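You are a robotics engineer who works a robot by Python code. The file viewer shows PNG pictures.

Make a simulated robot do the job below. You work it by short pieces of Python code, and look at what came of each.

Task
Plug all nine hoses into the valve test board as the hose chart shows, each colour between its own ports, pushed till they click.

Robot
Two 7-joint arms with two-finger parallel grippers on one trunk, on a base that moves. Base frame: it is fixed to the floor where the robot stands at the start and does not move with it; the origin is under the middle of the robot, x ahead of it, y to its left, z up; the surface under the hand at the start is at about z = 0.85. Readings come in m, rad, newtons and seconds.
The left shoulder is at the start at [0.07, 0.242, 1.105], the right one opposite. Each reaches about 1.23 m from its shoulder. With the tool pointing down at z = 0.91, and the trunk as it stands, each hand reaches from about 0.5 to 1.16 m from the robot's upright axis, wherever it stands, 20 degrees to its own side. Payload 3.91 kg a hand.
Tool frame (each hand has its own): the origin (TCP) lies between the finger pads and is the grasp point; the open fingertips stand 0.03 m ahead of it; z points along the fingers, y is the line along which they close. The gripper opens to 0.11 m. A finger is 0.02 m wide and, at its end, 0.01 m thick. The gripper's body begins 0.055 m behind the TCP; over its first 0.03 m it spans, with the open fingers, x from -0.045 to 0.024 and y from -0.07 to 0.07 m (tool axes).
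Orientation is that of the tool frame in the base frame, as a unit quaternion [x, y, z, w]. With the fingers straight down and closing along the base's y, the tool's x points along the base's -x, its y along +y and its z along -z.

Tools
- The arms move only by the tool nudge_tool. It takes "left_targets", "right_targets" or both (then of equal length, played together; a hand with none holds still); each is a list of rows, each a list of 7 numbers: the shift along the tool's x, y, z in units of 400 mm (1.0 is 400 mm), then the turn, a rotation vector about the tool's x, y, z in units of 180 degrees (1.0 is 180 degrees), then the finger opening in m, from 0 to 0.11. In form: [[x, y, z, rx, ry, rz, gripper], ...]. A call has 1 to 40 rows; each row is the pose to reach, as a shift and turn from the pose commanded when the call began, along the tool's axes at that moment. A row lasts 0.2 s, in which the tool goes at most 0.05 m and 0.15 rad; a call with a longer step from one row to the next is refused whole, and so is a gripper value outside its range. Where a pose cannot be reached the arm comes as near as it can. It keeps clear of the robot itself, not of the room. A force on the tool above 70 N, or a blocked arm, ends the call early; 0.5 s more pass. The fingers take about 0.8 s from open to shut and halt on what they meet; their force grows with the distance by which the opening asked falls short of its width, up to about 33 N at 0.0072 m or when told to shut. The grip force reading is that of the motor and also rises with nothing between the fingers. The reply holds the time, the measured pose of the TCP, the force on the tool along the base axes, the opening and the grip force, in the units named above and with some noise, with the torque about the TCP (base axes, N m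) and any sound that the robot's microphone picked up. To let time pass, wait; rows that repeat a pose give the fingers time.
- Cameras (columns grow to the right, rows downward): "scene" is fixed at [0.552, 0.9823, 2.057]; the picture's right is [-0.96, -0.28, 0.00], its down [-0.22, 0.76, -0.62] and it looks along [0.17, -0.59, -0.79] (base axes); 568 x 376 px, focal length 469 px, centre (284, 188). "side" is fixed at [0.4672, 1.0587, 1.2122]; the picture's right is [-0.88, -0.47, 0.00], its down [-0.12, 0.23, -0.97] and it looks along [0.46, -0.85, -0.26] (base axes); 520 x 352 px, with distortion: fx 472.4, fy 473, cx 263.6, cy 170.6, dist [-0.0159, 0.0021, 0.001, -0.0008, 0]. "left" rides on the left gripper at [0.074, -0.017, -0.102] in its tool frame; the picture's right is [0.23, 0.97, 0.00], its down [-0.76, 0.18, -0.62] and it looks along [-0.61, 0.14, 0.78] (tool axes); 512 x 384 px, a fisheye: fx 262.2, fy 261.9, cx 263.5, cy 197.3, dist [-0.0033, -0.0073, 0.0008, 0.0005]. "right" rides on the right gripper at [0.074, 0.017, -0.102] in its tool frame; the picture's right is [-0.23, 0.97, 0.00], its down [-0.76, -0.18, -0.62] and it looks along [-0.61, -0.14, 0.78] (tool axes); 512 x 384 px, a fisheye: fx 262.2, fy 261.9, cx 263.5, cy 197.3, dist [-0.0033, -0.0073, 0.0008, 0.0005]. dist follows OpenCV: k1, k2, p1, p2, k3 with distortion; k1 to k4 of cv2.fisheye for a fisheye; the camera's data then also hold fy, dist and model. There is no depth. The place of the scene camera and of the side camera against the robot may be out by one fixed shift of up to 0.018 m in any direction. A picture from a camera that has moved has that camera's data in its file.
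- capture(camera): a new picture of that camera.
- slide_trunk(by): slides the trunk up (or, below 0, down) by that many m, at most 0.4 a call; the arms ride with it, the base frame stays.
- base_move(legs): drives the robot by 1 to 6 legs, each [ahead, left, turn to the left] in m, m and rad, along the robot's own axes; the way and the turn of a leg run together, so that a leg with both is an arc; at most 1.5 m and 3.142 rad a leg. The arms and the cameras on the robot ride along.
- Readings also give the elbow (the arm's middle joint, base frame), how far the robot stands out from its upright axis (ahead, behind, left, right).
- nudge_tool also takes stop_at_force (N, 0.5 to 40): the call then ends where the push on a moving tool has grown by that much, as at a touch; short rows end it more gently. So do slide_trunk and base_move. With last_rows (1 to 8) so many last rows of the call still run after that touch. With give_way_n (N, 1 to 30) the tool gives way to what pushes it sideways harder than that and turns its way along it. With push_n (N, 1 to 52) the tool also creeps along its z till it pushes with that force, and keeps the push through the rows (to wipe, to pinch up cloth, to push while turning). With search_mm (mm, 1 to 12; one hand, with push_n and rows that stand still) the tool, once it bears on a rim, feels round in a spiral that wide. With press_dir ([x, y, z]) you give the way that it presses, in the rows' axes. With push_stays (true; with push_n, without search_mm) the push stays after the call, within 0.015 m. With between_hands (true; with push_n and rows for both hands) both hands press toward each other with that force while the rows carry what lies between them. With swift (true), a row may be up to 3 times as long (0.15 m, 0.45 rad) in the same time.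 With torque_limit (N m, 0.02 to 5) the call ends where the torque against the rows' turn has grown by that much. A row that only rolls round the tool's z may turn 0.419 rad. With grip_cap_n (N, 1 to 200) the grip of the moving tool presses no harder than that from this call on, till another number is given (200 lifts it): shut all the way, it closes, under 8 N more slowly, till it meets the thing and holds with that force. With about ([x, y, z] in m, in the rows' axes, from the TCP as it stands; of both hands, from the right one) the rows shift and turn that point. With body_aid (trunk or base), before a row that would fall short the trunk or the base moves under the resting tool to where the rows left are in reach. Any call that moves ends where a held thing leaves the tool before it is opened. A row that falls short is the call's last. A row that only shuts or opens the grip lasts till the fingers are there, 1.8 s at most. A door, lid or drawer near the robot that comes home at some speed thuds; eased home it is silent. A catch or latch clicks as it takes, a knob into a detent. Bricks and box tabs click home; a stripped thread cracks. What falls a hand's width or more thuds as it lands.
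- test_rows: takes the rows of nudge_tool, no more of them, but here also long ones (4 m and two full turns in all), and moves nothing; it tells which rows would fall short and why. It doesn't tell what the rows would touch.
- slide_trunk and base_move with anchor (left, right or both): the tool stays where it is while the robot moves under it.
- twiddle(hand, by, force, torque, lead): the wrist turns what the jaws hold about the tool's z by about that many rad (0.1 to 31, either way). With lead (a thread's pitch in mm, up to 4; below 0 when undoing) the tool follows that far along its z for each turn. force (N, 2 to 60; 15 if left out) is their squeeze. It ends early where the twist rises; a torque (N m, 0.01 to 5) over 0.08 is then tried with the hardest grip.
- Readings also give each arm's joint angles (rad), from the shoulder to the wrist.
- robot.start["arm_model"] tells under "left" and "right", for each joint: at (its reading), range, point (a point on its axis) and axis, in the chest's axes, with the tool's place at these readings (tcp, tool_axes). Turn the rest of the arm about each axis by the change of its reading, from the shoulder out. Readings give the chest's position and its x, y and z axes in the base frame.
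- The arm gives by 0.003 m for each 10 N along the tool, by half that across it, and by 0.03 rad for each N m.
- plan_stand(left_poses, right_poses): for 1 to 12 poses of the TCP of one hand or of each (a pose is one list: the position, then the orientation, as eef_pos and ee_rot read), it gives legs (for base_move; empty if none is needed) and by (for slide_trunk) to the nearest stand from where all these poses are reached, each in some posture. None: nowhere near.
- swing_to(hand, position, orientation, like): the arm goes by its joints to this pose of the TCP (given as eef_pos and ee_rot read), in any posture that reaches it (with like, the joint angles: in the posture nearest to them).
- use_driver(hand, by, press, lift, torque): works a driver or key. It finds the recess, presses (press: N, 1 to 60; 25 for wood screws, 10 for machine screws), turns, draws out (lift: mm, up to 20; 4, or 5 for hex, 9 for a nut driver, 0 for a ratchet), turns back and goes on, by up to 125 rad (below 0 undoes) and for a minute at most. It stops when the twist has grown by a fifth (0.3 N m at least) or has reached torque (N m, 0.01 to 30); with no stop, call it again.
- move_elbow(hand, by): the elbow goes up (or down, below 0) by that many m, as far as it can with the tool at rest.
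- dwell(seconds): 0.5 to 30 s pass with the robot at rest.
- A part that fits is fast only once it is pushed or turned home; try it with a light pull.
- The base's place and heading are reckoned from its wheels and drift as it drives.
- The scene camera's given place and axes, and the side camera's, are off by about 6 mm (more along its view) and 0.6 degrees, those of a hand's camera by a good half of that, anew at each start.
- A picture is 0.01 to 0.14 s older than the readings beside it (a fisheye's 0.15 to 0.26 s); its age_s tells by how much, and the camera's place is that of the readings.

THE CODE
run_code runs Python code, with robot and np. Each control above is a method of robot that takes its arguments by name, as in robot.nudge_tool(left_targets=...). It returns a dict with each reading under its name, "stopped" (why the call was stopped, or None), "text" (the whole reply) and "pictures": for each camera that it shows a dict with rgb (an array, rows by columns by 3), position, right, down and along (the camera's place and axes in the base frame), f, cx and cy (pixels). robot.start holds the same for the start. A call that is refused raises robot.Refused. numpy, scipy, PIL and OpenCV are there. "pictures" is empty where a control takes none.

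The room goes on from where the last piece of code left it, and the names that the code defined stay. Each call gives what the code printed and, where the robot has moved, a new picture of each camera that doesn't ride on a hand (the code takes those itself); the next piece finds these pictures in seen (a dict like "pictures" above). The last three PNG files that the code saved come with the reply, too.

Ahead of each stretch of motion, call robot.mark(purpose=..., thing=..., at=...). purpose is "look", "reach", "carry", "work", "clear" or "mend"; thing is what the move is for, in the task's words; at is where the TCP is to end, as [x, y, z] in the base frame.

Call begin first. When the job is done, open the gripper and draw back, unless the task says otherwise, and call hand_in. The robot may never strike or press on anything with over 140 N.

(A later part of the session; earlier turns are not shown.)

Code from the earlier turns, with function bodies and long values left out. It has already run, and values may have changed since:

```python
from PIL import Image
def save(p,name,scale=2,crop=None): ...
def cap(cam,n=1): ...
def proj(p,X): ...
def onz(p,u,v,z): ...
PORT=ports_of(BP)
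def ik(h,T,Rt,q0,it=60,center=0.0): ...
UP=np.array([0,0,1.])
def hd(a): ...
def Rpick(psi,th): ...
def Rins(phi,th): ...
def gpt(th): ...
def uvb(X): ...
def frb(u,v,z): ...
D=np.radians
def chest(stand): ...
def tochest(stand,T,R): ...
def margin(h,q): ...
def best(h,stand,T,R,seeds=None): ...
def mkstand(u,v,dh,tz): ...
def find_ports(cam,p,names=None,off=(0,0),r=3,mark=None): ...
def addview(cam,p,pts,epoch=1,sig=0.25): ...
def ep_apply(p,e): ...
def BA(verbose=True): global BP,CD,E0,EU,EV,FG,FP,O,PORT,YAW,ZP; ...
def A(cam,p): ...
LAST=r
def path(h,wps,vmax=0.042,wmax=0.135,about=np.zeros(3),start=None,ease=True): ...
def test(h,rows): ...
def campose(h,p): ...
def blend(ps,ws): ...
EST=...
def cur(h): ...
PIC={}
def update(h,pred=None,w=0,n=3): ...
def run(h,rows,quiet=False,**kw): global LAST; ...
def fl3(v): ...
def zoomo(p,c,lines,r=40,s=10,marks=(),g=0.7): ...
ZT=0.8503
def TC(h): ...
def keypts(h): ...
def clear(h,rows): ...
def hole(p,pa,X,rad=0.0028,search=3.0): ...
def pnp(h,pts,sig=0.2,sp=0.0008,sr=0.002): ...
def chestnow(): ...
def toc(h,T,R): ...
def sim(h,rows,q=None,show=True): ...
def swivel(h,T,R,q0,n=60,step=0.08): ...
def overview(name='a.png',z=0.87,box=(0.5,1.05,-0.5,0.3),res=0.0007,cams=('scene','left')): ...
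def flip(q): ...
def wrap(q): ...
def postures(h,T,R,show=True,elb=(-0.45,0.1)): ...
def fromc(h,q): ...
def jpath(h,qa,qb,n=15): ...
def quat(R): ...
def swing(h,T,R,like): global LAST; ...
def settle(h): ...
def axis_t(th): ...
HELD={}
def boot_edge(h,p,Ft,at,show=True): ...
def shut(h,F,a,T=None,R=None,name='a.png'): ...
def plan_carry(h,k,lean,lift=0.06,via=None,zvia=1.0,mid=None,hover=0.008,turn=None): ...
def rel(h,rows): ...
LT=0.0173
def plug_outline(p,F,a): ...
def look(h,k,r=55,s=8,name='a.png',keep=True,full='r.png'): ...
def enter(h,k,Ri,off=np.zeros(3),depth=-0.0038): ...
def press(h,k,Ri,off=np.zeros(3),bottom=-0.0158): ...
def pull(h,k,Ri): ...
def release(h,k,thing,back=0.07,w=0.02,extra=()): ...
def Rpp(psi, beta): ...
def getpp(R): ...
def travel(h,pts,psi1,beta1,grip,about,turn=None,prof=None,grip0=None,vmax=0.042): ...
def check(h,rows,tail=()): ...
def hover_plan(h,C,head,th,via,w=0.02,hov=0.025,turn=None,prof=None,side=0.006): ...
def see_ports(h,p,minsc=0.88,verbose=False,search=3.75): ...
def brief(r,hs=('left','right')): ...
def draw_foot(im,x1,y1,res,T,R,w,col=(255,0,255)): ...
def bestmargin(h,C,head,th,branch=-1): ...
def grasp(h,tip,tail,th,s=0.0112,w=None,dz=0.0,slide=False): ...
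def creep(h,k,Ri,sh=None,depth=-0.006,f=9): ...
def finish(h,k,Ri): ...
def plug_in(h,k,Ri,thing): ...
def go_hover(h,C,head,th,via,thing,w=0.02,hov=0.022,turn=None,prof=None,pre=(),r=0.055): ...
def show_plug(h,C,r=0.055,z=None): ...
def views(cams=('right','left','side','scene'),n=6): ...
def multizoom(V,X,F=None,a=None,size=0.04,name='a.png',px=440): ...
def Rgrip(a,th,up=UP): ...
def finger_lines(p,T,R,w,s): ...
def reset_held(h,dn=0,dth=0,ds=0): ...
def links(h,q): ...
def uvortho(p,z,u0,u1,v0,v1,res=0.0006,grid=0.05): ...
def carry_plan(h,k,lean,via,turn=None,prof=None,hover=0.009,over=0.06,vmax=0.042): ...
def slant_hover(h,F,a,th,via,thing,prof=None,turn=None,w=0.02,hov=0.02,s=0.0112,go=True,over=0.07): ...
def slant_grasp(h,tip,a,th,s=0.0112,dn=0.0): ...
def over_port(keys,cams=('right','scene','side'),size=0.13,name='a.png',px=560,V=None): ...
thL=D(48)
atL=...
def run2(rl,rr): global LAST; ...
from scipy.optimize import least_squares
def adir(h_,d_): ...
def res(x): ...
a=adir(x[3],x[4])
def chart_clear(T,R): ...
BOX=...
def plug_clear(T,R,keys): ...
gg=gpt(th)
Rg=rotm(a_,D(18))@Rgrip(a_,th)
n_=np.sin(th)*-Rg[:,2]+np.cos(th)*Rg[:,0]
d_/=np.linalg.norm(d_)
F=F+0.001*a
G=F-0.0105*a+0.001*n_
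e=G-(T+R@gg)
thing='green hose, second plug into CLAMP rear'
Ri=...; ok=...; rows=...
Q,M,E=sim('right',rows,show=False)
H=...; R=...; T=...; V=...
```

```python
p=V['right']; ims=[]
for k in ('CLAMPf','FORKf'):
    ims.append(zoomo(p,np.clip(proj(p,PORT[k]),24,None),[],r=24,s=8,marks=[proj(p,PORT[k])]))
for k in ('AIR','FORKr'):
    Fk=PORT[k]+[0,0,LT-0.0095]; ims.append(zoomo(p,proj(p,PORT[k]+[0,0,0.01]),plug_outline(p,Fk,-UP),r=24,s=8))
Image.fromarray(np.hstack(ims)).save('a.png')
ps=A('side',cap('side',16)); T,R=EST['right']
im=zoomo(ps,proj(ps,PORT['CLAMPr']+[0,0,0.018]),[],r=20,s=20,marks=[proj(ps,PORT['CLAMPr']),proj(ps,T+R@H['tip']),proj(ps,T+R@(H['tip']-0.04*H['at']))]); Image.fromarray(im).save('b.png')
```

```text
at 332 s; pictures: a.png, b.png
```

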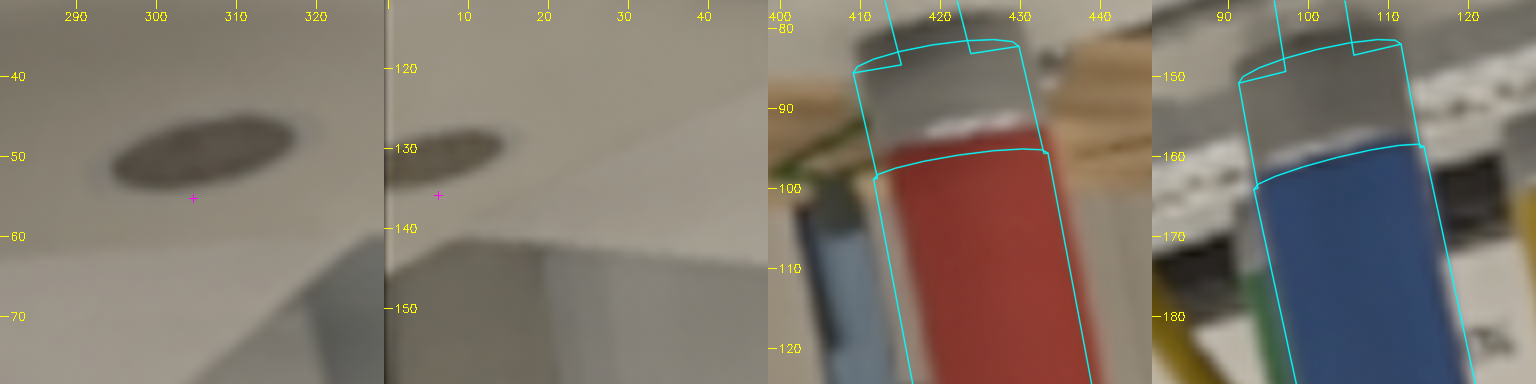

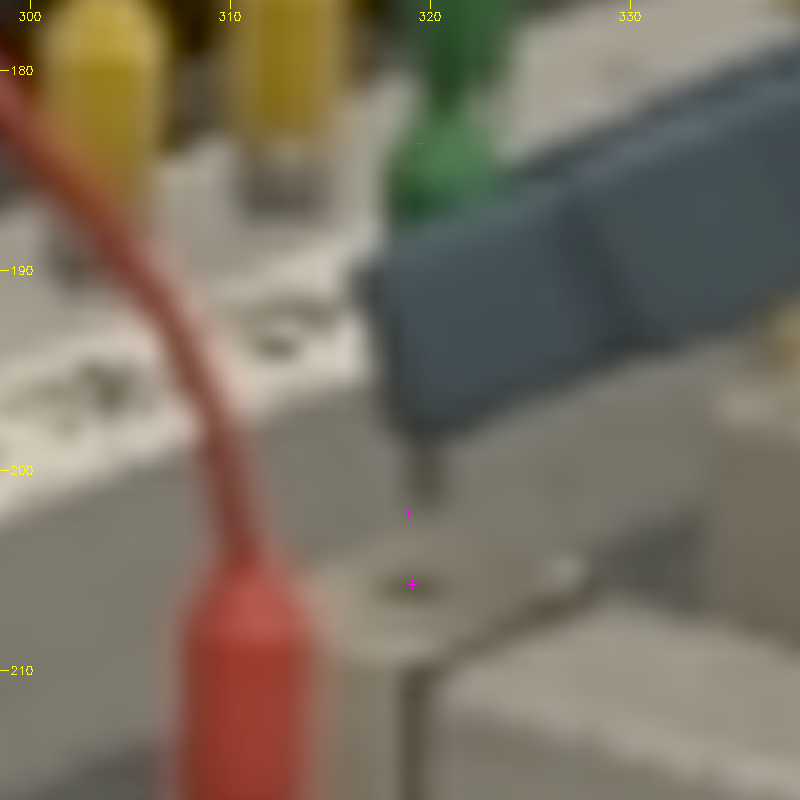

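```python
pts={'CLAMPf':(305.9,49.6),'FORKf':(5.9,131.3),'AIR':tuple(proj(p,PORT['AIR'])+[0.6,-3.0]),'FORKr':tuple(proj(p,PORT['FORKr'])+[-0.3,-1.5])}
T,R=pnp('right',pts,sig=0.4,sp=0.002,sr=0.003)
tp=T+R@H['tip']; print('tip mm',np.round((tp-PORT['CLAMPr'])*1e3,1),proj(ps,tp),proj(ps,T+R@(H['tip']-0.04*H['at'])),proj(ps,PORT['CLAMPr']))
```

```text
pnp n 4 d mm [ 0.5 -0.7  1.3] rot [0.0033 0.0019 0.0005] rms 0.21 max 0.49
tip mm [ 1.  -0.2  9.1] [318.846  201.4847] [319.366  182.9644] [319.1347 205.7342]
at 332 s; pictures: none, as the robot has not moved
```

```python
EST['right']=(T,R); H=HELD['right']; cp=TC('right')['position']; d=H['Ft']-cp; H['Ft']=H['Ft']-0.0019*d/np.linalg.norm(d); H['tip']=H['Ft']+LT*H['at']
tp=T+R@H['tip']; print('tip mm',np.round((tp-PORT['CLAMPr'])*1e3,1),proj(ps,tp),proj(ps,T+R@(H['tip']-0.04*H['at'])))
r=plug_in('right','CLAMPr',Ri,thing); print(r)
```

```text
tip mm [-0.9 -0.1  9.1] [319.6889 201.6348] [320.2182 183.0986]
right pos [0.7784 0.1785 0.9295] F [-1.5, -2.1, 5.5] M [-0.07, -0.08, -0.11] w 0.012 q [ 0.98  0.45 -1.87  2.04 -0.28 -1.36  1.68]
   t: 333.2
  err mm [0.5 0.6 0.2] rot [-0.0096 -0.0027 -0.0022]
{'CLAMPf': array([-1.5, -3.8])}
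tip mm [ 0.2  0.1 -3.7]
right pos [0.7775 0.1797 0.9225] F [2.5, -0.5, 21.0] M [0.01, -0.44, -0.01] w 0.012 q [ 0.96  0.45 -1.87  2.02 -0.31 -1.35  1.69]
   t: 334.8 ; heard: snap
  err mm [-0.3  0.8  5.5] rot [-0.0001 -0.0184 -0.0006]
{}
tip mm [ 0.3  0.5 -9.9]
right pos [0.7788 0.1786 0.9235] F [1.9, 1.7, -9.4] M [0.0, 0.16, 0.03] w 0.012 q [ 0.97  0.45 -1.87  2.03 -0.28 -1.35  1.69]
   t: 335.8
  err mm [ 0.6  1.3 -3.6] rot [-0.0015  0.0074 -0.0021]
{}
tip mm [ 0.2  0.8 -9.2]
HOLDS CLAMPr
True
at 336 s; pictures: scene, side, a.png
```

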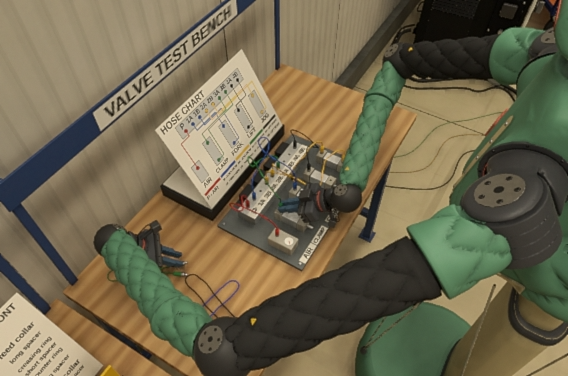

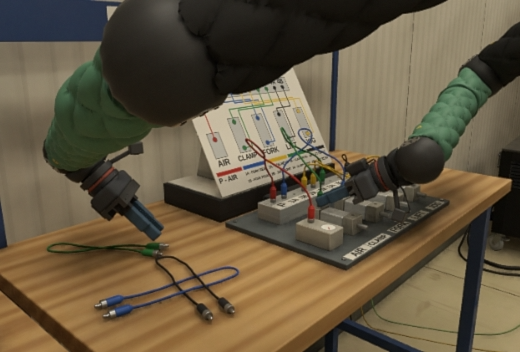

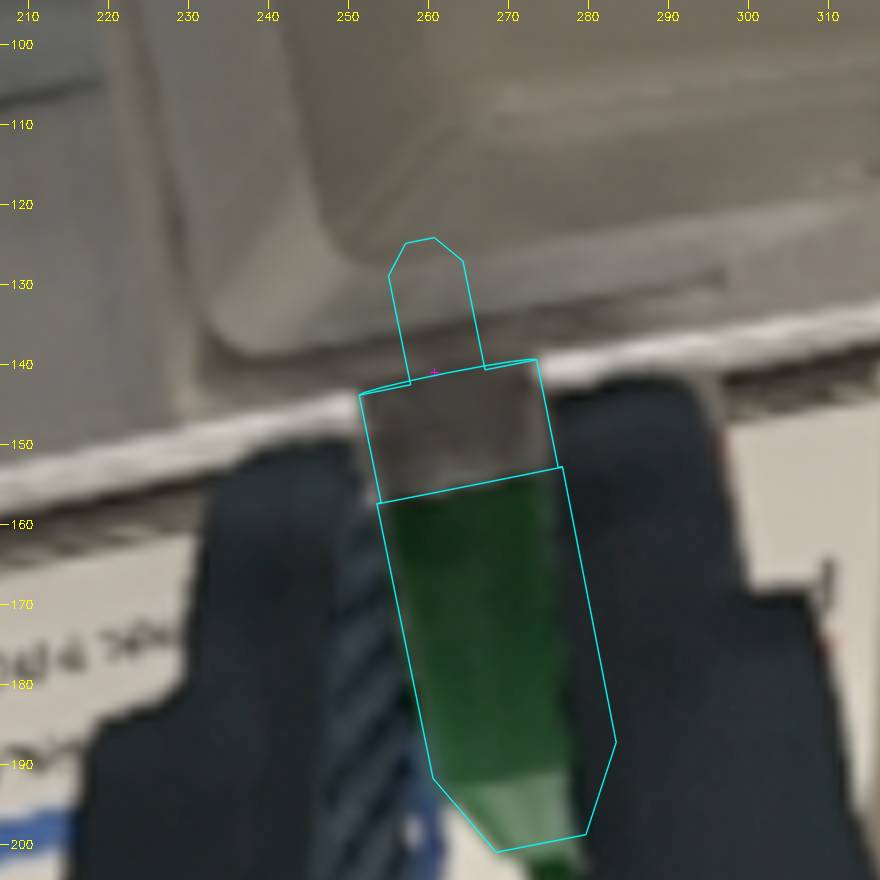

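```python
def release_to(h,thing,pts,psi,beta,about,back=0.05,w=0.02,prof=None,turn=None,go=True,purpose='clear',tail=()):
    """let go, draw back along the fingers and flow on through pts"""
    T,R=cur(h); T0=T+[0,0,-0.001]; Tb=T0-back*R[:,2]; psi0,b0_=getpp(R); dp=wrap(psi-psi0)
    if turn is not None and np.sign(dp)!=turn: dp-=np.sign(dp)*2*np.pi
    P=[Tb+R@about]+[np.array(p,float) for p in pts]; prof=[0]+list(prof); wps=[(P[0],R,w)]
    for i in range(len(pts)):
        a0,a1=np.broadcast_to(prof[i],2),np.broadcast_to(prof[i+1],2); m=max(1,int(np.ceil(max(abs(dp*(a1[0]-a0[0])),abs((beta-b0_)*(a1[1]-a0[1])))/0.8)))
        for j in range(1,m+1):
            s=a0+(a1-a0)*j/m; wps.append((P[i]+(P[i+1]-P[i])*j/m,Rpick(psi0+dp*s[0],b0_+(beta-b0_)*s[1]),w))
    rows=[(T0,R,w),(T0,R,w)]+path(h,wps,about=about,start=(T0,R,w)); print('yaw %.0f pitch %.0f'%(np.degrees(dp),np.degrees(beta-b0_)))
    ok=check(h,rows,tail)
    if ok and go: robot.mark(purpose=purpose,thing=thing,at=fl3(rows[-1][0])); run(h,rows); settle(h)
    return rows,ok
gg=gpt(D(50))
rows,ok=release_to('right',thing,[frb(-0.04,-0.13,1.02),frb(0.16,-0.13,1.08),frb(0.36,-0.12,1.04)],D(245),D(122),gg,prof=[(0.05,0.3),0.7,1],go=False)
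Q,M,E=sim('right',rows,show=False); print(np.round(M.min(0),2)); print([np.round(uvb(T+R@gg),3).tolist() for T,R,_ in rows[:9]])
if ok and M.min()>0.05:
    robot.mark(purpose='clear',thing=thing,at=fl3(rows[-1][0])); run('right',rows); settle('right'); save(PIC['right'],'r.png',2)
    V=over_port(['CLAMPf','3B','4A'],cams=('scene','side'),size=0.21,name='b.png',px=800)
    update('left',EST['left'],8,n=5); show_plug('left',(1.033,0.423)); save(PIC['right'],'r.png',2)
```

```text
yaw 61 pitch -29
sim end [ 2.02  1.32 -2.55  2.11  1.89 -0.63 -0.95] min margin 0.00 j3 row 14 maxerr 0.0002
clear body/fingers/chart [ 0.0282 -0.0006  0.1478] [0 0 0] 18
18 rows: every row is in reach
[0.93 0.85 0.   0.1  0.97 0.58 1.31]
[[-0.101, -0.088, 0.915], [-0.101, -0.088, 0.915], [-0.096, -0.106, 0.922], [-0.085, -0.131, 0.947], [-0.069, -0.132, 0.982], [-0.047, -0.13, 1.014], [-0.019, -0.13, 1.033], [0.013, -0.13, 1.049], [0.049, -0.131, 1.061]]
at 336 s; pictures: scene, side
```

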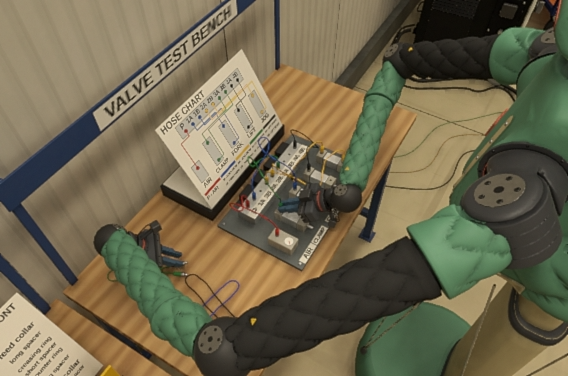

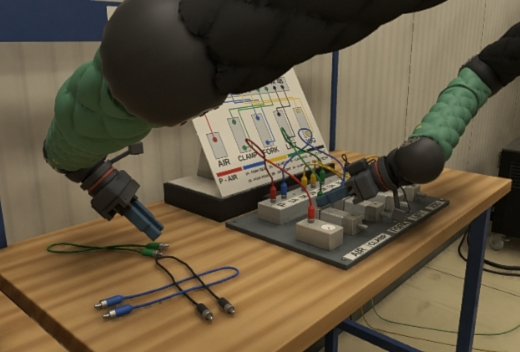

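```python
robot.mark(purpose='clear',thing=thing,at=fl3(rows[-1][0])); run('right',rows); settle('right')
V=over_port(['CLAMPf','3B','4A'],cams=('scene','side'),size=0.21,name='b.png',px=800)
update('left',EST['left'],8,n=5); show_plug('left',(1.033,0.423)); save(PIC['right'],'r.png',2)
```

```text
right pos [ 0.6517 -0.276   1.059 ] F [0.7, -0.4, 0.5] M [0.02, -0.01, -0.02] w 0.0199 q [ 1.65  1.4  -2.12  2.12  1.79 -0.74 -0.9 ]
   t: 340.5
  err mm [-2.1 -0.   0. ] rot [ 0.0015 -0.0096  0.0055]
{'FORKf': array([-0.6, -0.3])}
at 340 s; pictures: scene, side, b.png, a.png, r.png
```

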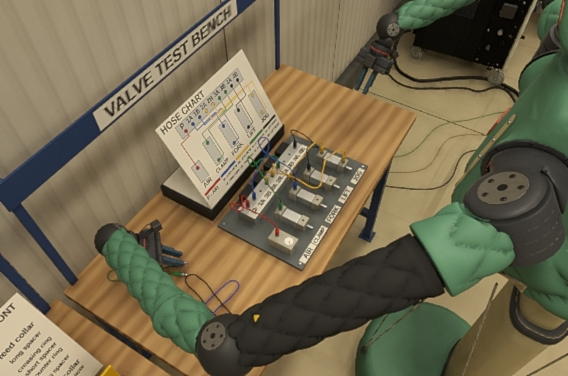

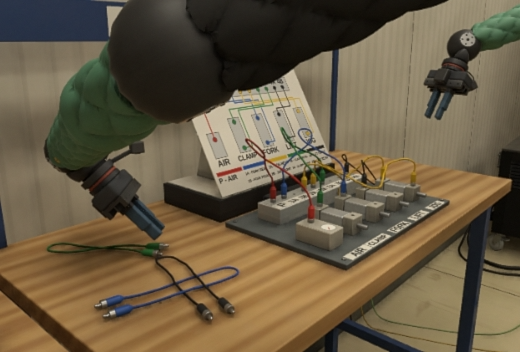

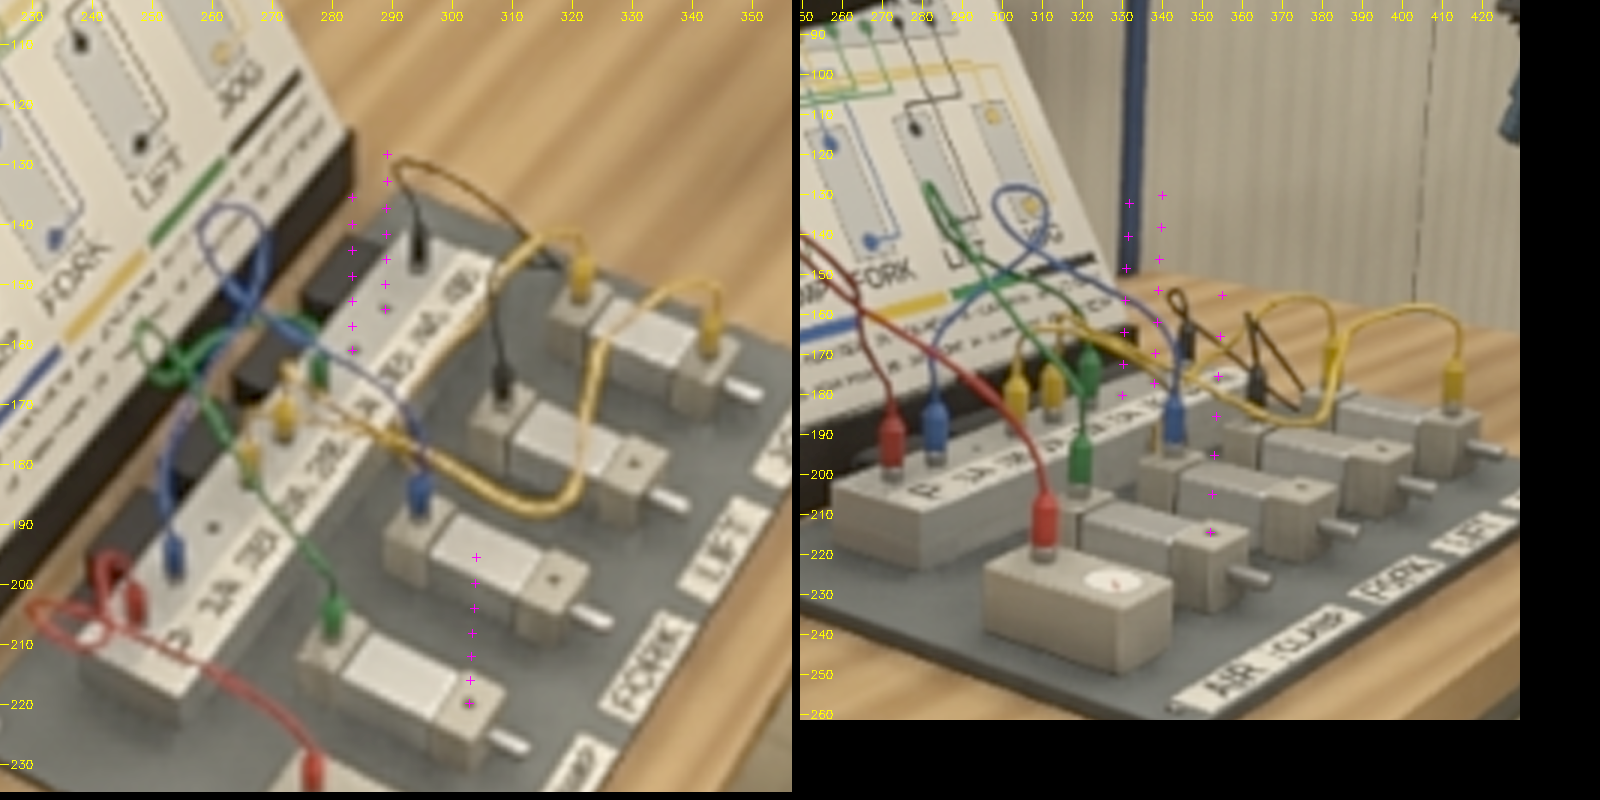

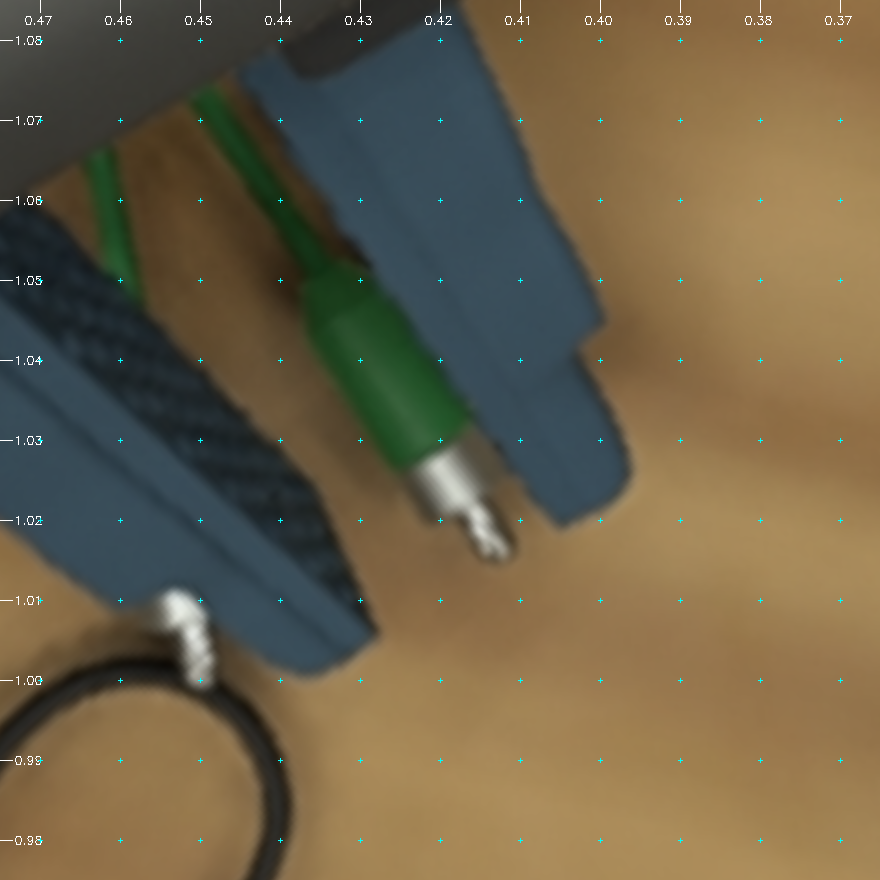

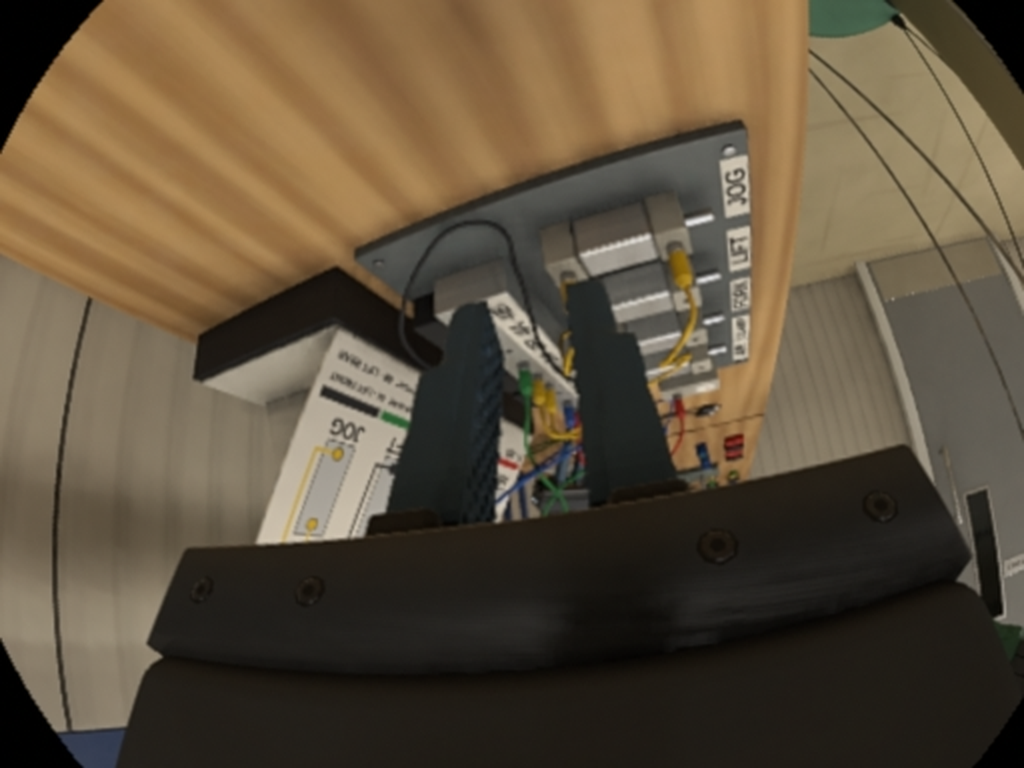

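```python
thing='green hose 3B-CLAMP front, first plug'
robot.mark(purpose='reach',thing=thing,at=fl3(atL))
H=grasp('left',(1.0151,0.4124),(1.0519,0.4353),thL); print(H)
if H:
  for lean in (0,-15):
    rows,Ri,ok=carry_plan('left','CLAMPf',lean,[(0,0,0.04),frb(-0.41,0.07,1.10),frb(-0.38,0.02,1.27),frb(-0.26,-0.22,1.27),frb(-0.19,-0.20,1.15)],prof=[0,(0,0.1),(0,0.2),(0.1,0.3),(0.6,0.75),1,1],over=0.09,vmax=0.036)
    Q,M,E=sim('left',rows,show=False); print(lean,ok,np.round(M.min(0),2),M.argmin(0),np.round([uvb(x) for x in links('left',Q[-1])[3:]],3).tolist())
```

```text
len 0.04334339626748247 head -148.10671404094225
left pos [1.0498 0.433  0.8788] F [-1.4, -0.4, -0.3] M [0.04, -0.06, 0.01] w 0.0196 q [ 0.95  0.76 -1.28  1.04  1.89 -1.61  0.97]
   t: 342.0
  err mm [-0.6 -1.5 -0.3] rot [-0.0047 -0.0014 -0.001 ]
{}
left to go mm [0.2 0.5 0.1]
left pos [1.0521 0.4331 0.8794] F [-0.6, -1.2, 3.4] M [-0.04, 0.04, 0.02] w 0.0114 q [ 0.96  0.75 -1.28  1.04  1.89 -1.61  0.97]
   t: 343.1
  err mm [ 1.4 -1.  -0.8] rot [-0.0046  0.0029 -0.0002]
{}
ds 0.0012 axis over low corner 0.0065 edge ahead of low corner 0.0121
{'Ft': array([0.0039, 0.    , 0.0333]), 'at': array([0.7418, 0.    , 0.6706]), 'th': np.float64(0.8357172490340901), 'tip': array([0.0167, 0.    , 0.0449])}
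yaw -46 pitch 90
sim end [ 0.89  0.75 -1.84  2.27 -0.13 -1.53  1.77] min margin 0.00 j4 row 24 maxerr 0.0326
clear body/fingers/chart [0.0578 0.0182 0.2322] [ 0  0 34] 35
38 rows: left hand would fall short: row 25, 26, 27, 28, 29, 30, 31, 32, 33 (row 25: joint 4 at its end (1 is at the shoulder); short by 0.01 m and 0.052 rad; another posture of the arm reaches the last pose; with body_aid the robot looks for a place from which the rows are in reach)
0 False [1.63 1.16 0.75 0.   0.95 0.17 1.11] [21 34 34 24 17 11 20] [[-0.59, -0.3, 1.174], [-0.434, -0.293, 1.124], [-0.1, -0.333, 1.077], [-0.1, -0.292, 1.04], [-0.1, -0.192, 0.95]]
yaw -61 pitch 90
sim end [ 0.75  0.86 -1.67  2.29 -0.17 -1.25  1.48] min margin 0.00 j4 row 24 maxerr 0.0390
clear body/fingers/chart [0.0575 0.018  0.2286] [ 0  0 35] 36
39 rows: left hand would fall short: row 26, 27, 28, 29, 30, 31, 32, 33, 34, 35, 36 (row 26: joint 4 at its end (1 is at the shoulder); short by 0.022 m and 0.105 rad; another posture of the arm reaches the last pose; with body_aid the robot looks for a place from which the rows are in reach)
-15 False [1.63 1.17 0.9  0.   0.95 0.17 1.14] [12  0 35 24 18 12 20] [[-0.634, -0.363, 1.165], [-0.479, -0.335, 1.118], [-0.142, -0.327, 1.077], [-0.132, -0.288, 1.04], [-0.106, -0.191, 0.95]]
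at 343 s; pictures: scene, side, b.png, a.png
```

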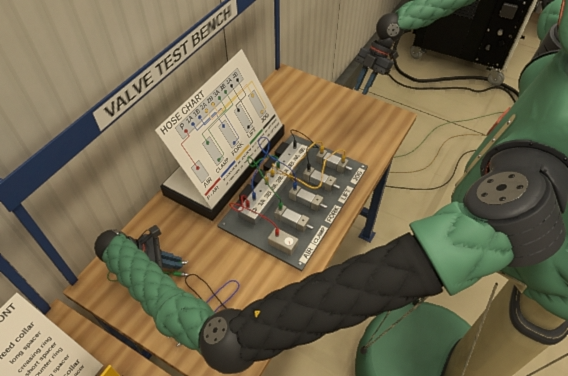

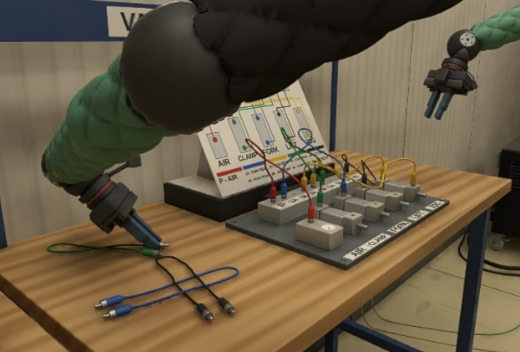

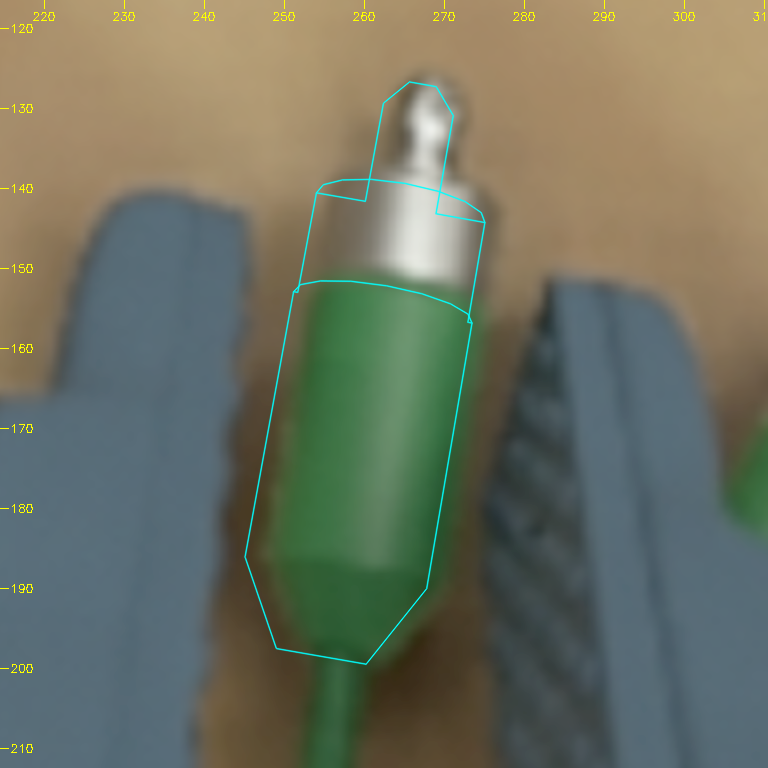

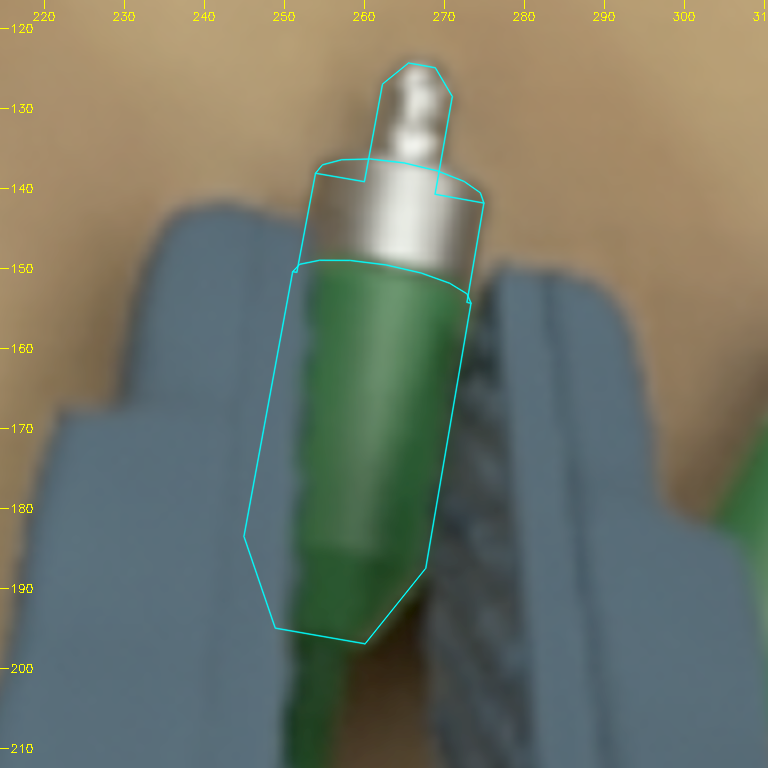

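```python
for lean in (0,-15):
    rows,Ri,ok=carry_plan('left','CLAMPf',lean,[(0,0,0.04),frb(-0.41,0.07,1.10),frb(-0.38,0.02,1.27),frb(-0.26,-0.22,1.27),frb(-0.17,-0.19,1.11),frb(-0.11,-0.165,1.0)],prof=[0,(0,0.08),(0,0.15),(0.1,0.15),(0.55,0.42),(0.9,0.85),1,1],over=0.05,vmax=0.036)
    Q,M,E=sim('left',rows,show=False); print(lean,ok,np.round(M.min(0),2),M.argmin(0),np.round(M[18:,3],2))
```

```text
yaw -46 pitch 90
sim end [ 0.93  0.74 -1.88  2.27 -0.12 -1.54  1.8 ] min margin 0.09 j4 row 29 maxerr 0.0001
clear body/fingers/chart [0.0577 0.0182 0.2322] [ 0  0 34] 35
38 rows: every row is in reach
0 True [1.65 1.15 0.71 0.09 0.8  0.15 1.22] [12 34 34 29 19 11 20] [0.33 0.26 0.23 0.21 0.19 0.19 0.18 0.17 0.14 0.12 0.1  0.09 0.09 0.1  0.13 0.18 0.2 ]
yaw -61 pitch 90
sim end [ 0.84  0.85 -1.77  2.29 -0.17 -1.26  1.55] min margin 0.08 j4 row 31 maxerr 0.0002
clear body/fingers/chart [0.0575 0.018  0.2286] [ 0  0 35] 36
39 rows: every row is in reach
-15 True [1.65 1.17 0.81 0.08 0.8  0.16 1.24] [12  0 35 31 19 11 20] [0.35 0.28 0.24 0.22 0.2  0.2  0.19 0.19 0.16 0.13 0.11 0.09 0.08 0.08 0.09 0.12 0.16 0.18]
at 343 s; pictures: scene, side
```

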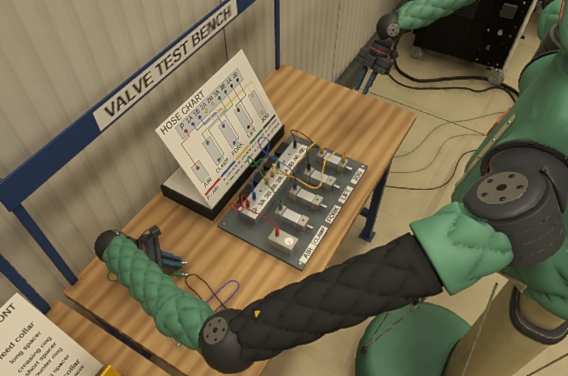

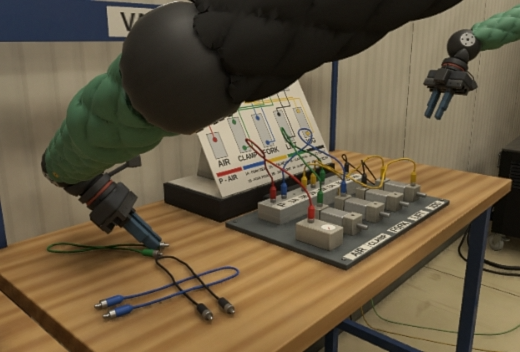

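```python
thing='green hose, first plug into CLAMP front'
rows,Ri,ok=carry_plan('left','CLAMPf',0,[(0,0,0.04),frb(-0.41,0.07,1.10),frb(-0.38,0.02,1.285),frb(-0.26,-0.22,1.28),frb(-0.17,-0.19,1.11),frb(-0.11,-0.165,1.0)],prof=[0,(0,0.08),(0,0.15),(0.1,0.15),(0.55,0.42),(0.9,0.85),1,1],over=0.05,vmax=0.036)
if ok:
    robot.mark(purpose='carry',thing=thing,at=fl3(rows[-1][0])); run('left',rows); settle('left'); look('left','CLAMPf')
```

```text
yaw -46 pitch 90
sim end [ 0.93  0.74 -1.88  2.27 -0.12 -1.54  1.8 ] min margin 0.09 j4 row 30 maxerr 0.0001
clear body/fingers/chart [0.0575 0.018  0.2322] [ 0  0 35] 36
39 rows: every row is in reach
left pos [0.7036 0.2055 0.9506] F [-0.4, 0.1, 0.1] M [-0.02, -0.01, -0.01] w 0.0116 q [ 0.96  0.75 -1.87  2.32 -0.08 -1.56  1.79]
   t: 351.2
  err mm [0.2 0.4 0.4] rot [-0.0003 -0.0003 -0.0028]
{'CLAMPf': array([1.3, 2. ]), 'FORKf': array([0.8, 2.2]), 'LIFTf': array([0.4, 1.7])}
pnp n 3 d mm [-0.3 -0.9 -1.2] rot [ 0.0009 -0.0001 -0.001 ] rms 0.12 max 0.24
{'CLAMPf': array([ 0. , -0.1]), 'FORKf': array([-0.1,  0.2]), 'LIFTf': array([0., 0.])}
pnp n 3 d mm [ 0.  0. -0.] rot [ 0.0002 -0.0001 -0.0003] rms 0.09 max 0.17
tip mm [-0.2 -0.7  8.1]
at 351 s; pictures: scene, side, a.png, r.png
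```

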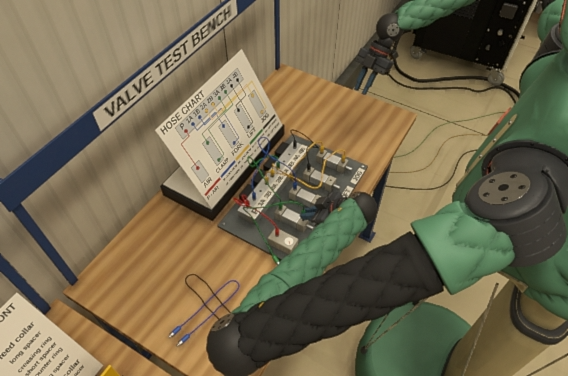

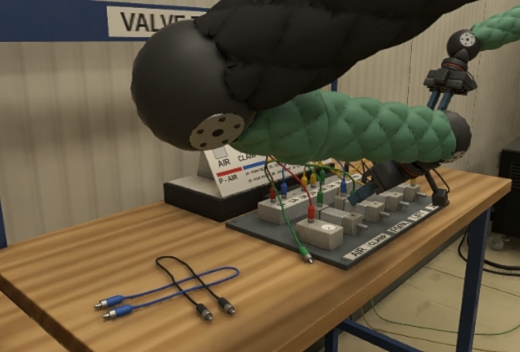

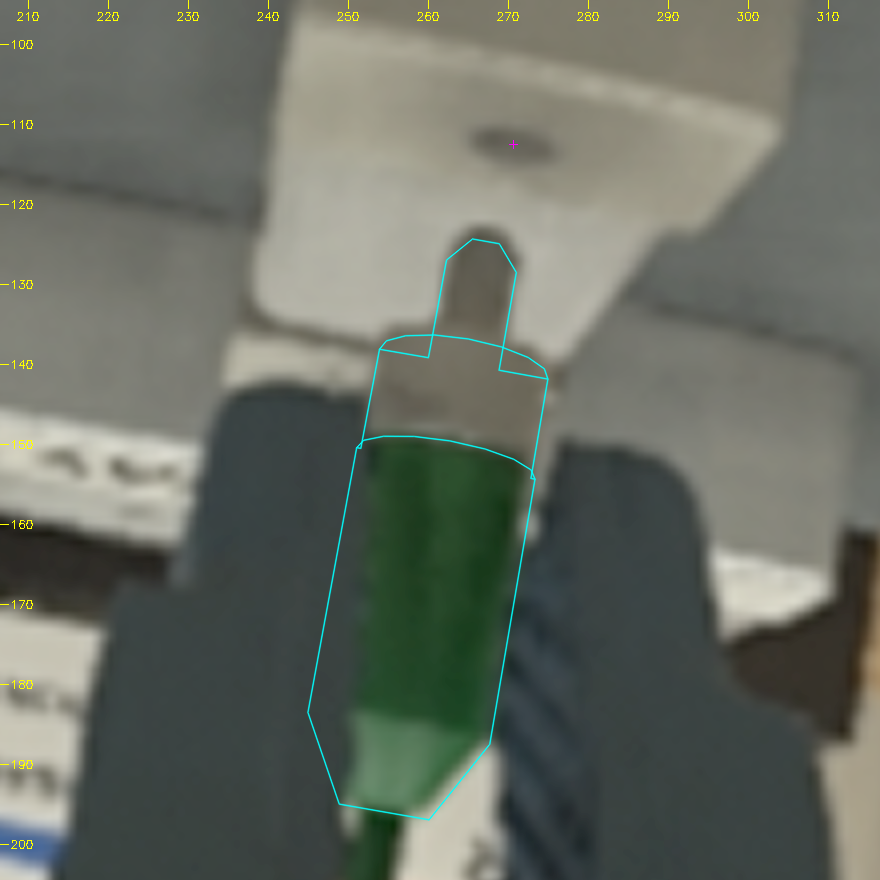

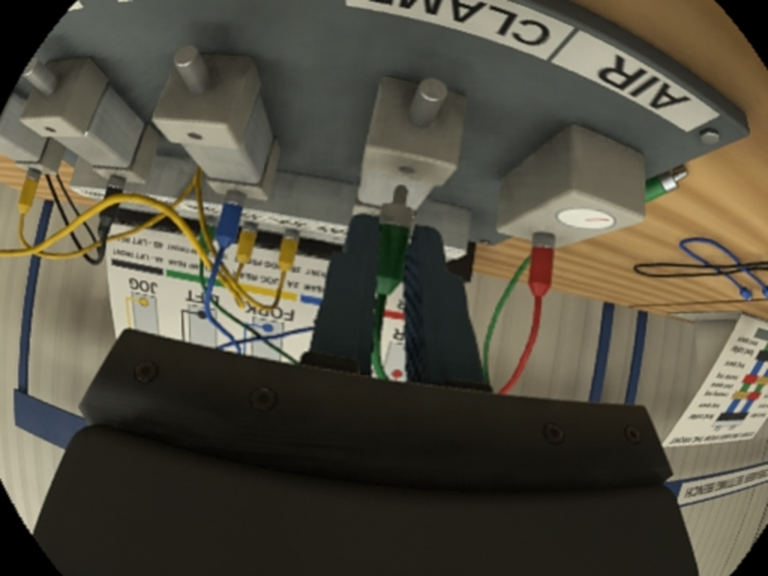

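```python
r=plug_in('left','CLAMPf',Ri,thing); print(r)
if r:
    release('left','CLAMPf',thing,back=0.045)
    V=views(); save(V['left'],'r.png',1.5)
    X=onz(V['side'],306,256,0.865); print(uvb(X)); multizoom(V,X,size=0.05,name='b.png')
```

```text
left pos [0.7035 0.2061 0.9395] F [-1.0, 0.9, 5.3] M [0.03, -0.12, 0.07] w 0.0116 q [ 0.95  0.74 -1.87  2.3  -0.1  -1.56  1.8 ]
   t: 352.9
  err mm [0.1 0.8 2.6] rot [ 0.0004 -0.001   0.007 ]
{'FORKf': array([ 0. , -1.7]), 'LIFTf': array([-0.9, -1.4])}
pnp n 2 d mm [ 1.3 -0.7  0.5] rot [ 0.0001 -0.0003  0.0012] rms 0.08 max 0.12
tip mm [ 1.4 -0.4 -2.4]
left pos [0.7024 0.2062 0.9305] F [-0.5, 0.0, 24.6] M [-0.2, -0.6, -0.01] w 0.0116 q [ 0.94  0.74 -1.87  2.28 -0.13 -1.54  1.8 ]
   t: 354.6 ; heard: snap
  err mm [-1.6  1.1  6.4] rot [-0.0047 -0.0214 -0.0005]
{'FORKf': array([ 0.4, -0.1]), 'LIFTf': array([0.2, 0. ])}
pnp n 2 d mm [-0.1 -0.2  0.1] rot [ 0.0003 -0.0001 -0.0001] rms 0.03 max 0.04
tip mm [ 0.4  0.5 -8.8]
left pos [0.7044 0.2056 0.931 ] F [-0.7, -4.1, -10.1] M [-0.08, 0.21, -0.12] w 0.0116 q [ 0.95  0.75 -1.88  2.29 -0.1  -1.54  1.8 ]
   t: 355.6
  err mm [-0.2  1.  -5.4] rot [ 0.0008  0.0067 -0.0032]
{'FORKf': array([ 1.6, -1.4]), 'LIFTf': array([ 1.2, -1.4])}
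pnp n 2 d mm [-0.4 -0.6  1. ] rot [-0.001   0.0002 -0.0002] rms 0.02 max 0.03
tip mm [ 0.4  0.2 -8.5]
HOLDS CLAMPf
True
left pos [0.674  0.2135 0.9627] F [0.0, -0.9, 0.1] M [0.0, 0.0, 0.02] w 0.02 q [ 0.94  0.75 -1.88  2.38 -0.11 -1.62  1.79]
   t: 358.1
  err mm [2.2 0.2 0.8] rot [-0.0013 -0.0069 -0.0008]
{'FORKf': array([ 0.8, -1.4]), 'LIFTf': array([ 0.3, -1.4])}
[-0.2535 -0.1725  0.865 ]
at 358 s; pictures: scene, side, a.png, r.png, b.png
```

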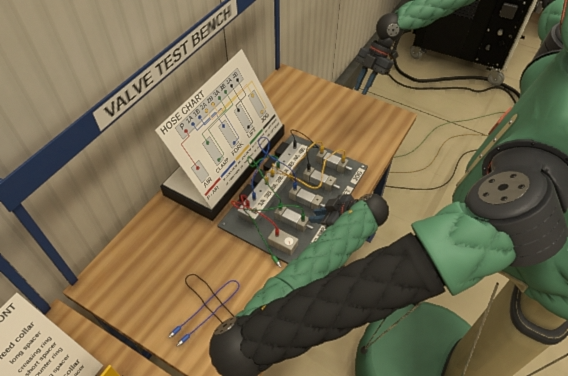

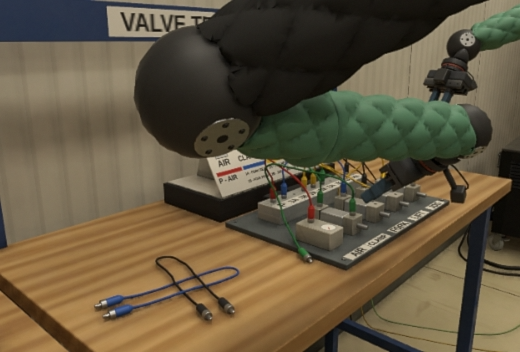

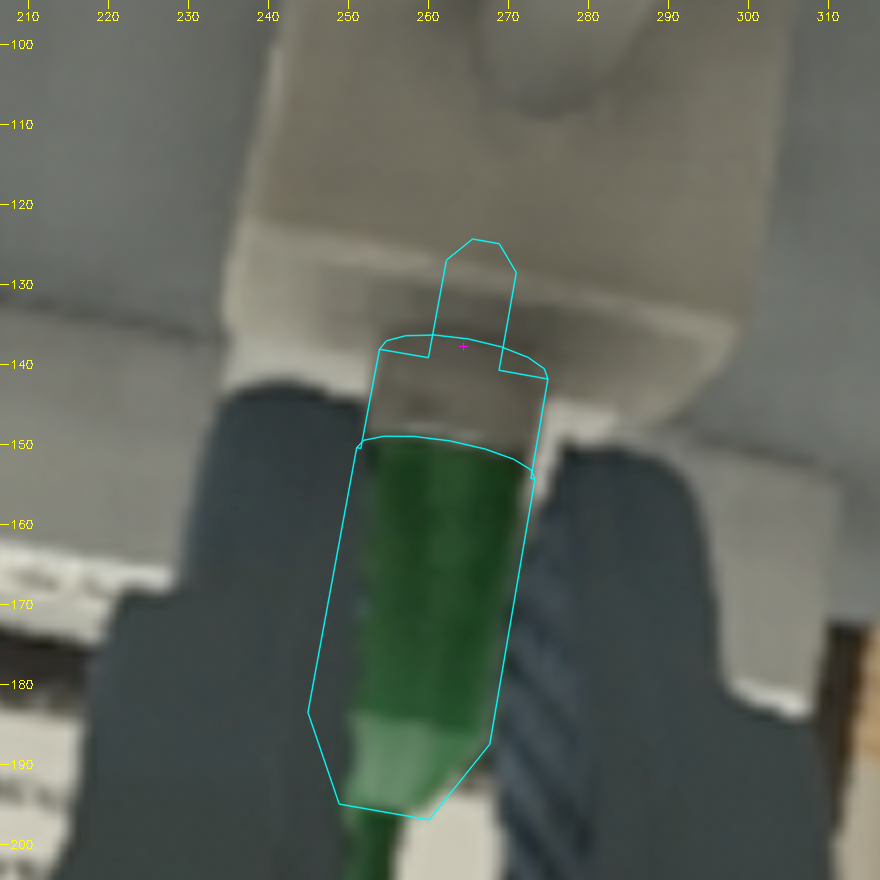

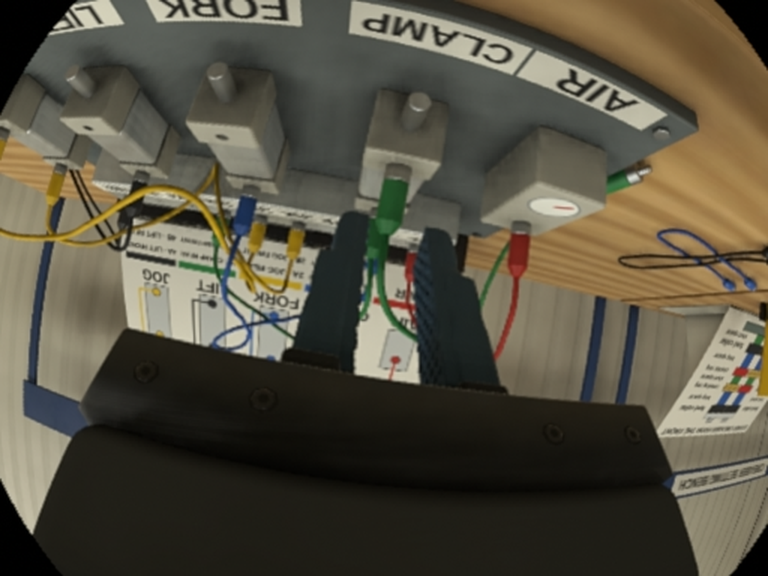

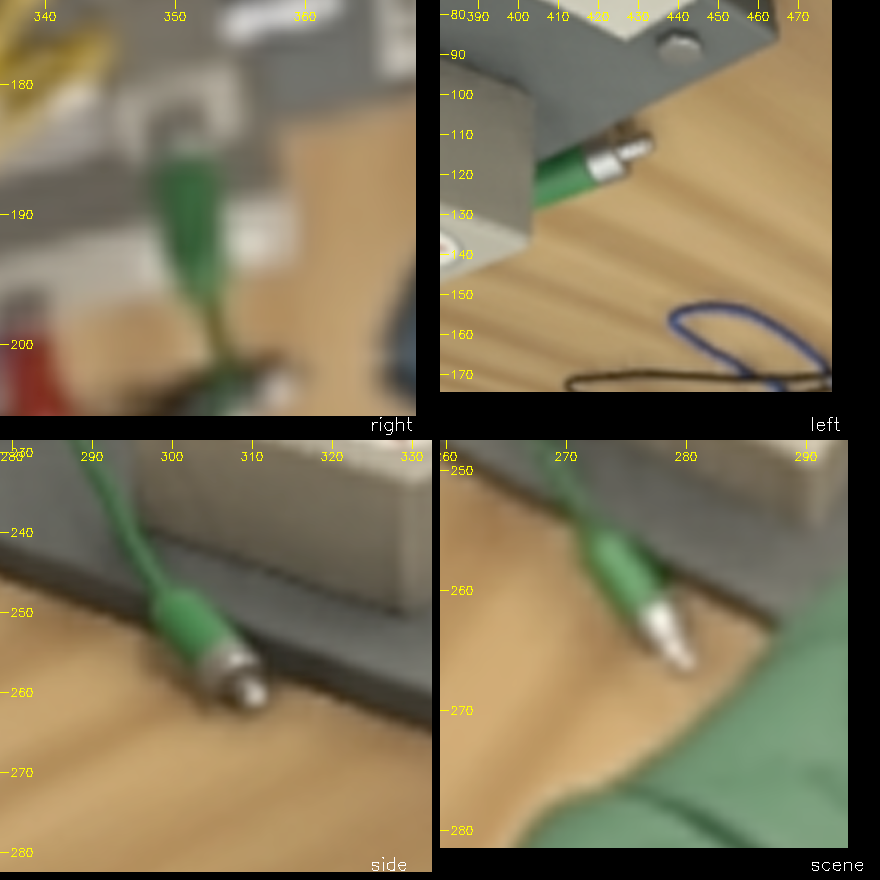

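```python
def fit_plug(obs,x0,touch=True):
    """obs: (pic, distance behind the tip, u, v, sigma)"""
    def res(x):
        a=adir(x[3],x[4]); t=x[:3]; r=[]
        for p,s,u,v,sg in obs: r+=list((proj(p,t-s*a)-[u,v])/sg)
        if touch: r.append((min((t-0.0095*a)[2]-0.0064*np.cos(x[4]),(t-0.0025*a)[2]-0.0025)-ZT)/0.0005)
        return r
    s=least_squares(res,x0,x_scale=[.001]*3+[.02]*2); x=s.x; a=adir(x[3],x[4])
    print('tip',np.round(uvb(x[:3]),4),'tail',np.round(uvb(x[:3]-0.0432*a),4),'head/dip',np.round(np.degrees(x[3:]),1),'res',np.round(s.fun,1)); return x[:3],a,x
obs=[(V['side'],0,310.8,261.3,0.6),(V['side'],0.0432,298.6,247.7,0.6),(V['scene'],0,280.5,267,0.5),(V['scene'],0.0432,272.2,254.7,0.5),(V['left'],0,434,112.3,0.8),(V['left'],0.0173,417.5,119.3,1.0)]
tip,a,x=fit_plug(obs,np.r_[X,D(140),D(15)]); F=tip-LT*a; V0=V
multizoom({c:V[c] for c in ('left','side','scene')},tip-0.02*a,F,a,size=0.04)
th=D(45); G=F-0.0112*a; Rg=Rgrip(a,th); Tg=G-Rg@gpt(th)
print([np.round(uvb(Tg+Rg@np.array([x_,y_,0.03])),4).tolist() for x_ in (-0.01,0.01) for y_ in (-0.02,0.02)])
print(plug_clear(Tg,Rg,['AIR'])); U=np.array([uvb(p_) for p_ in Tg+BOX@Rg.T]); print(U.min(0),U.max(0))
for nm,(c,u_,v_,z_) in dict(plateL1=('side',283,246.5,0.862),plateL2=('side',330,262,0.862)).items(): print(nm,uvb(onz(V[c],u_,v_,z_)))
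print(uvb(onz(V['left'],464.5,85,0.862)),uvb(onz(V['left'],410,114,0.862)),uvb(onz(V['left'],403.5,137,0.898)))
```

```text
tip [-0.2505 -0.1811  0.8549] tail [-0.2341 -0.1424  0.8647] head/dip [143.1  13.1] res [ 0.1  1.5  1.   0.3 -0.4  0.  -0.9  0.7 -1.2  0.3  0.4 -0.5  1. ]
[[-0.2207, -0.1618, 0.8559], [-0.2575, -0.1462, 0.8559], [-0.2273, -0.1775, 0.8665], [-0.2641, -0.1619, 0.8665]]
{'AIR': 0.0}
[-0.2844 -0.1611  0.9096] [-0.1492 -0.0416  0.9843]
plateL1 [-0.2445 -0.1126  0.862 ]
plateL2 [-0.2399 -0.2138  0.862 ]
[-0.2265 -0.2424  0.862 ] [-0.2277 -0.1728  0.862 ] [-0.203 -0.195  0.898]
at 358 s; pictures: a.png
```

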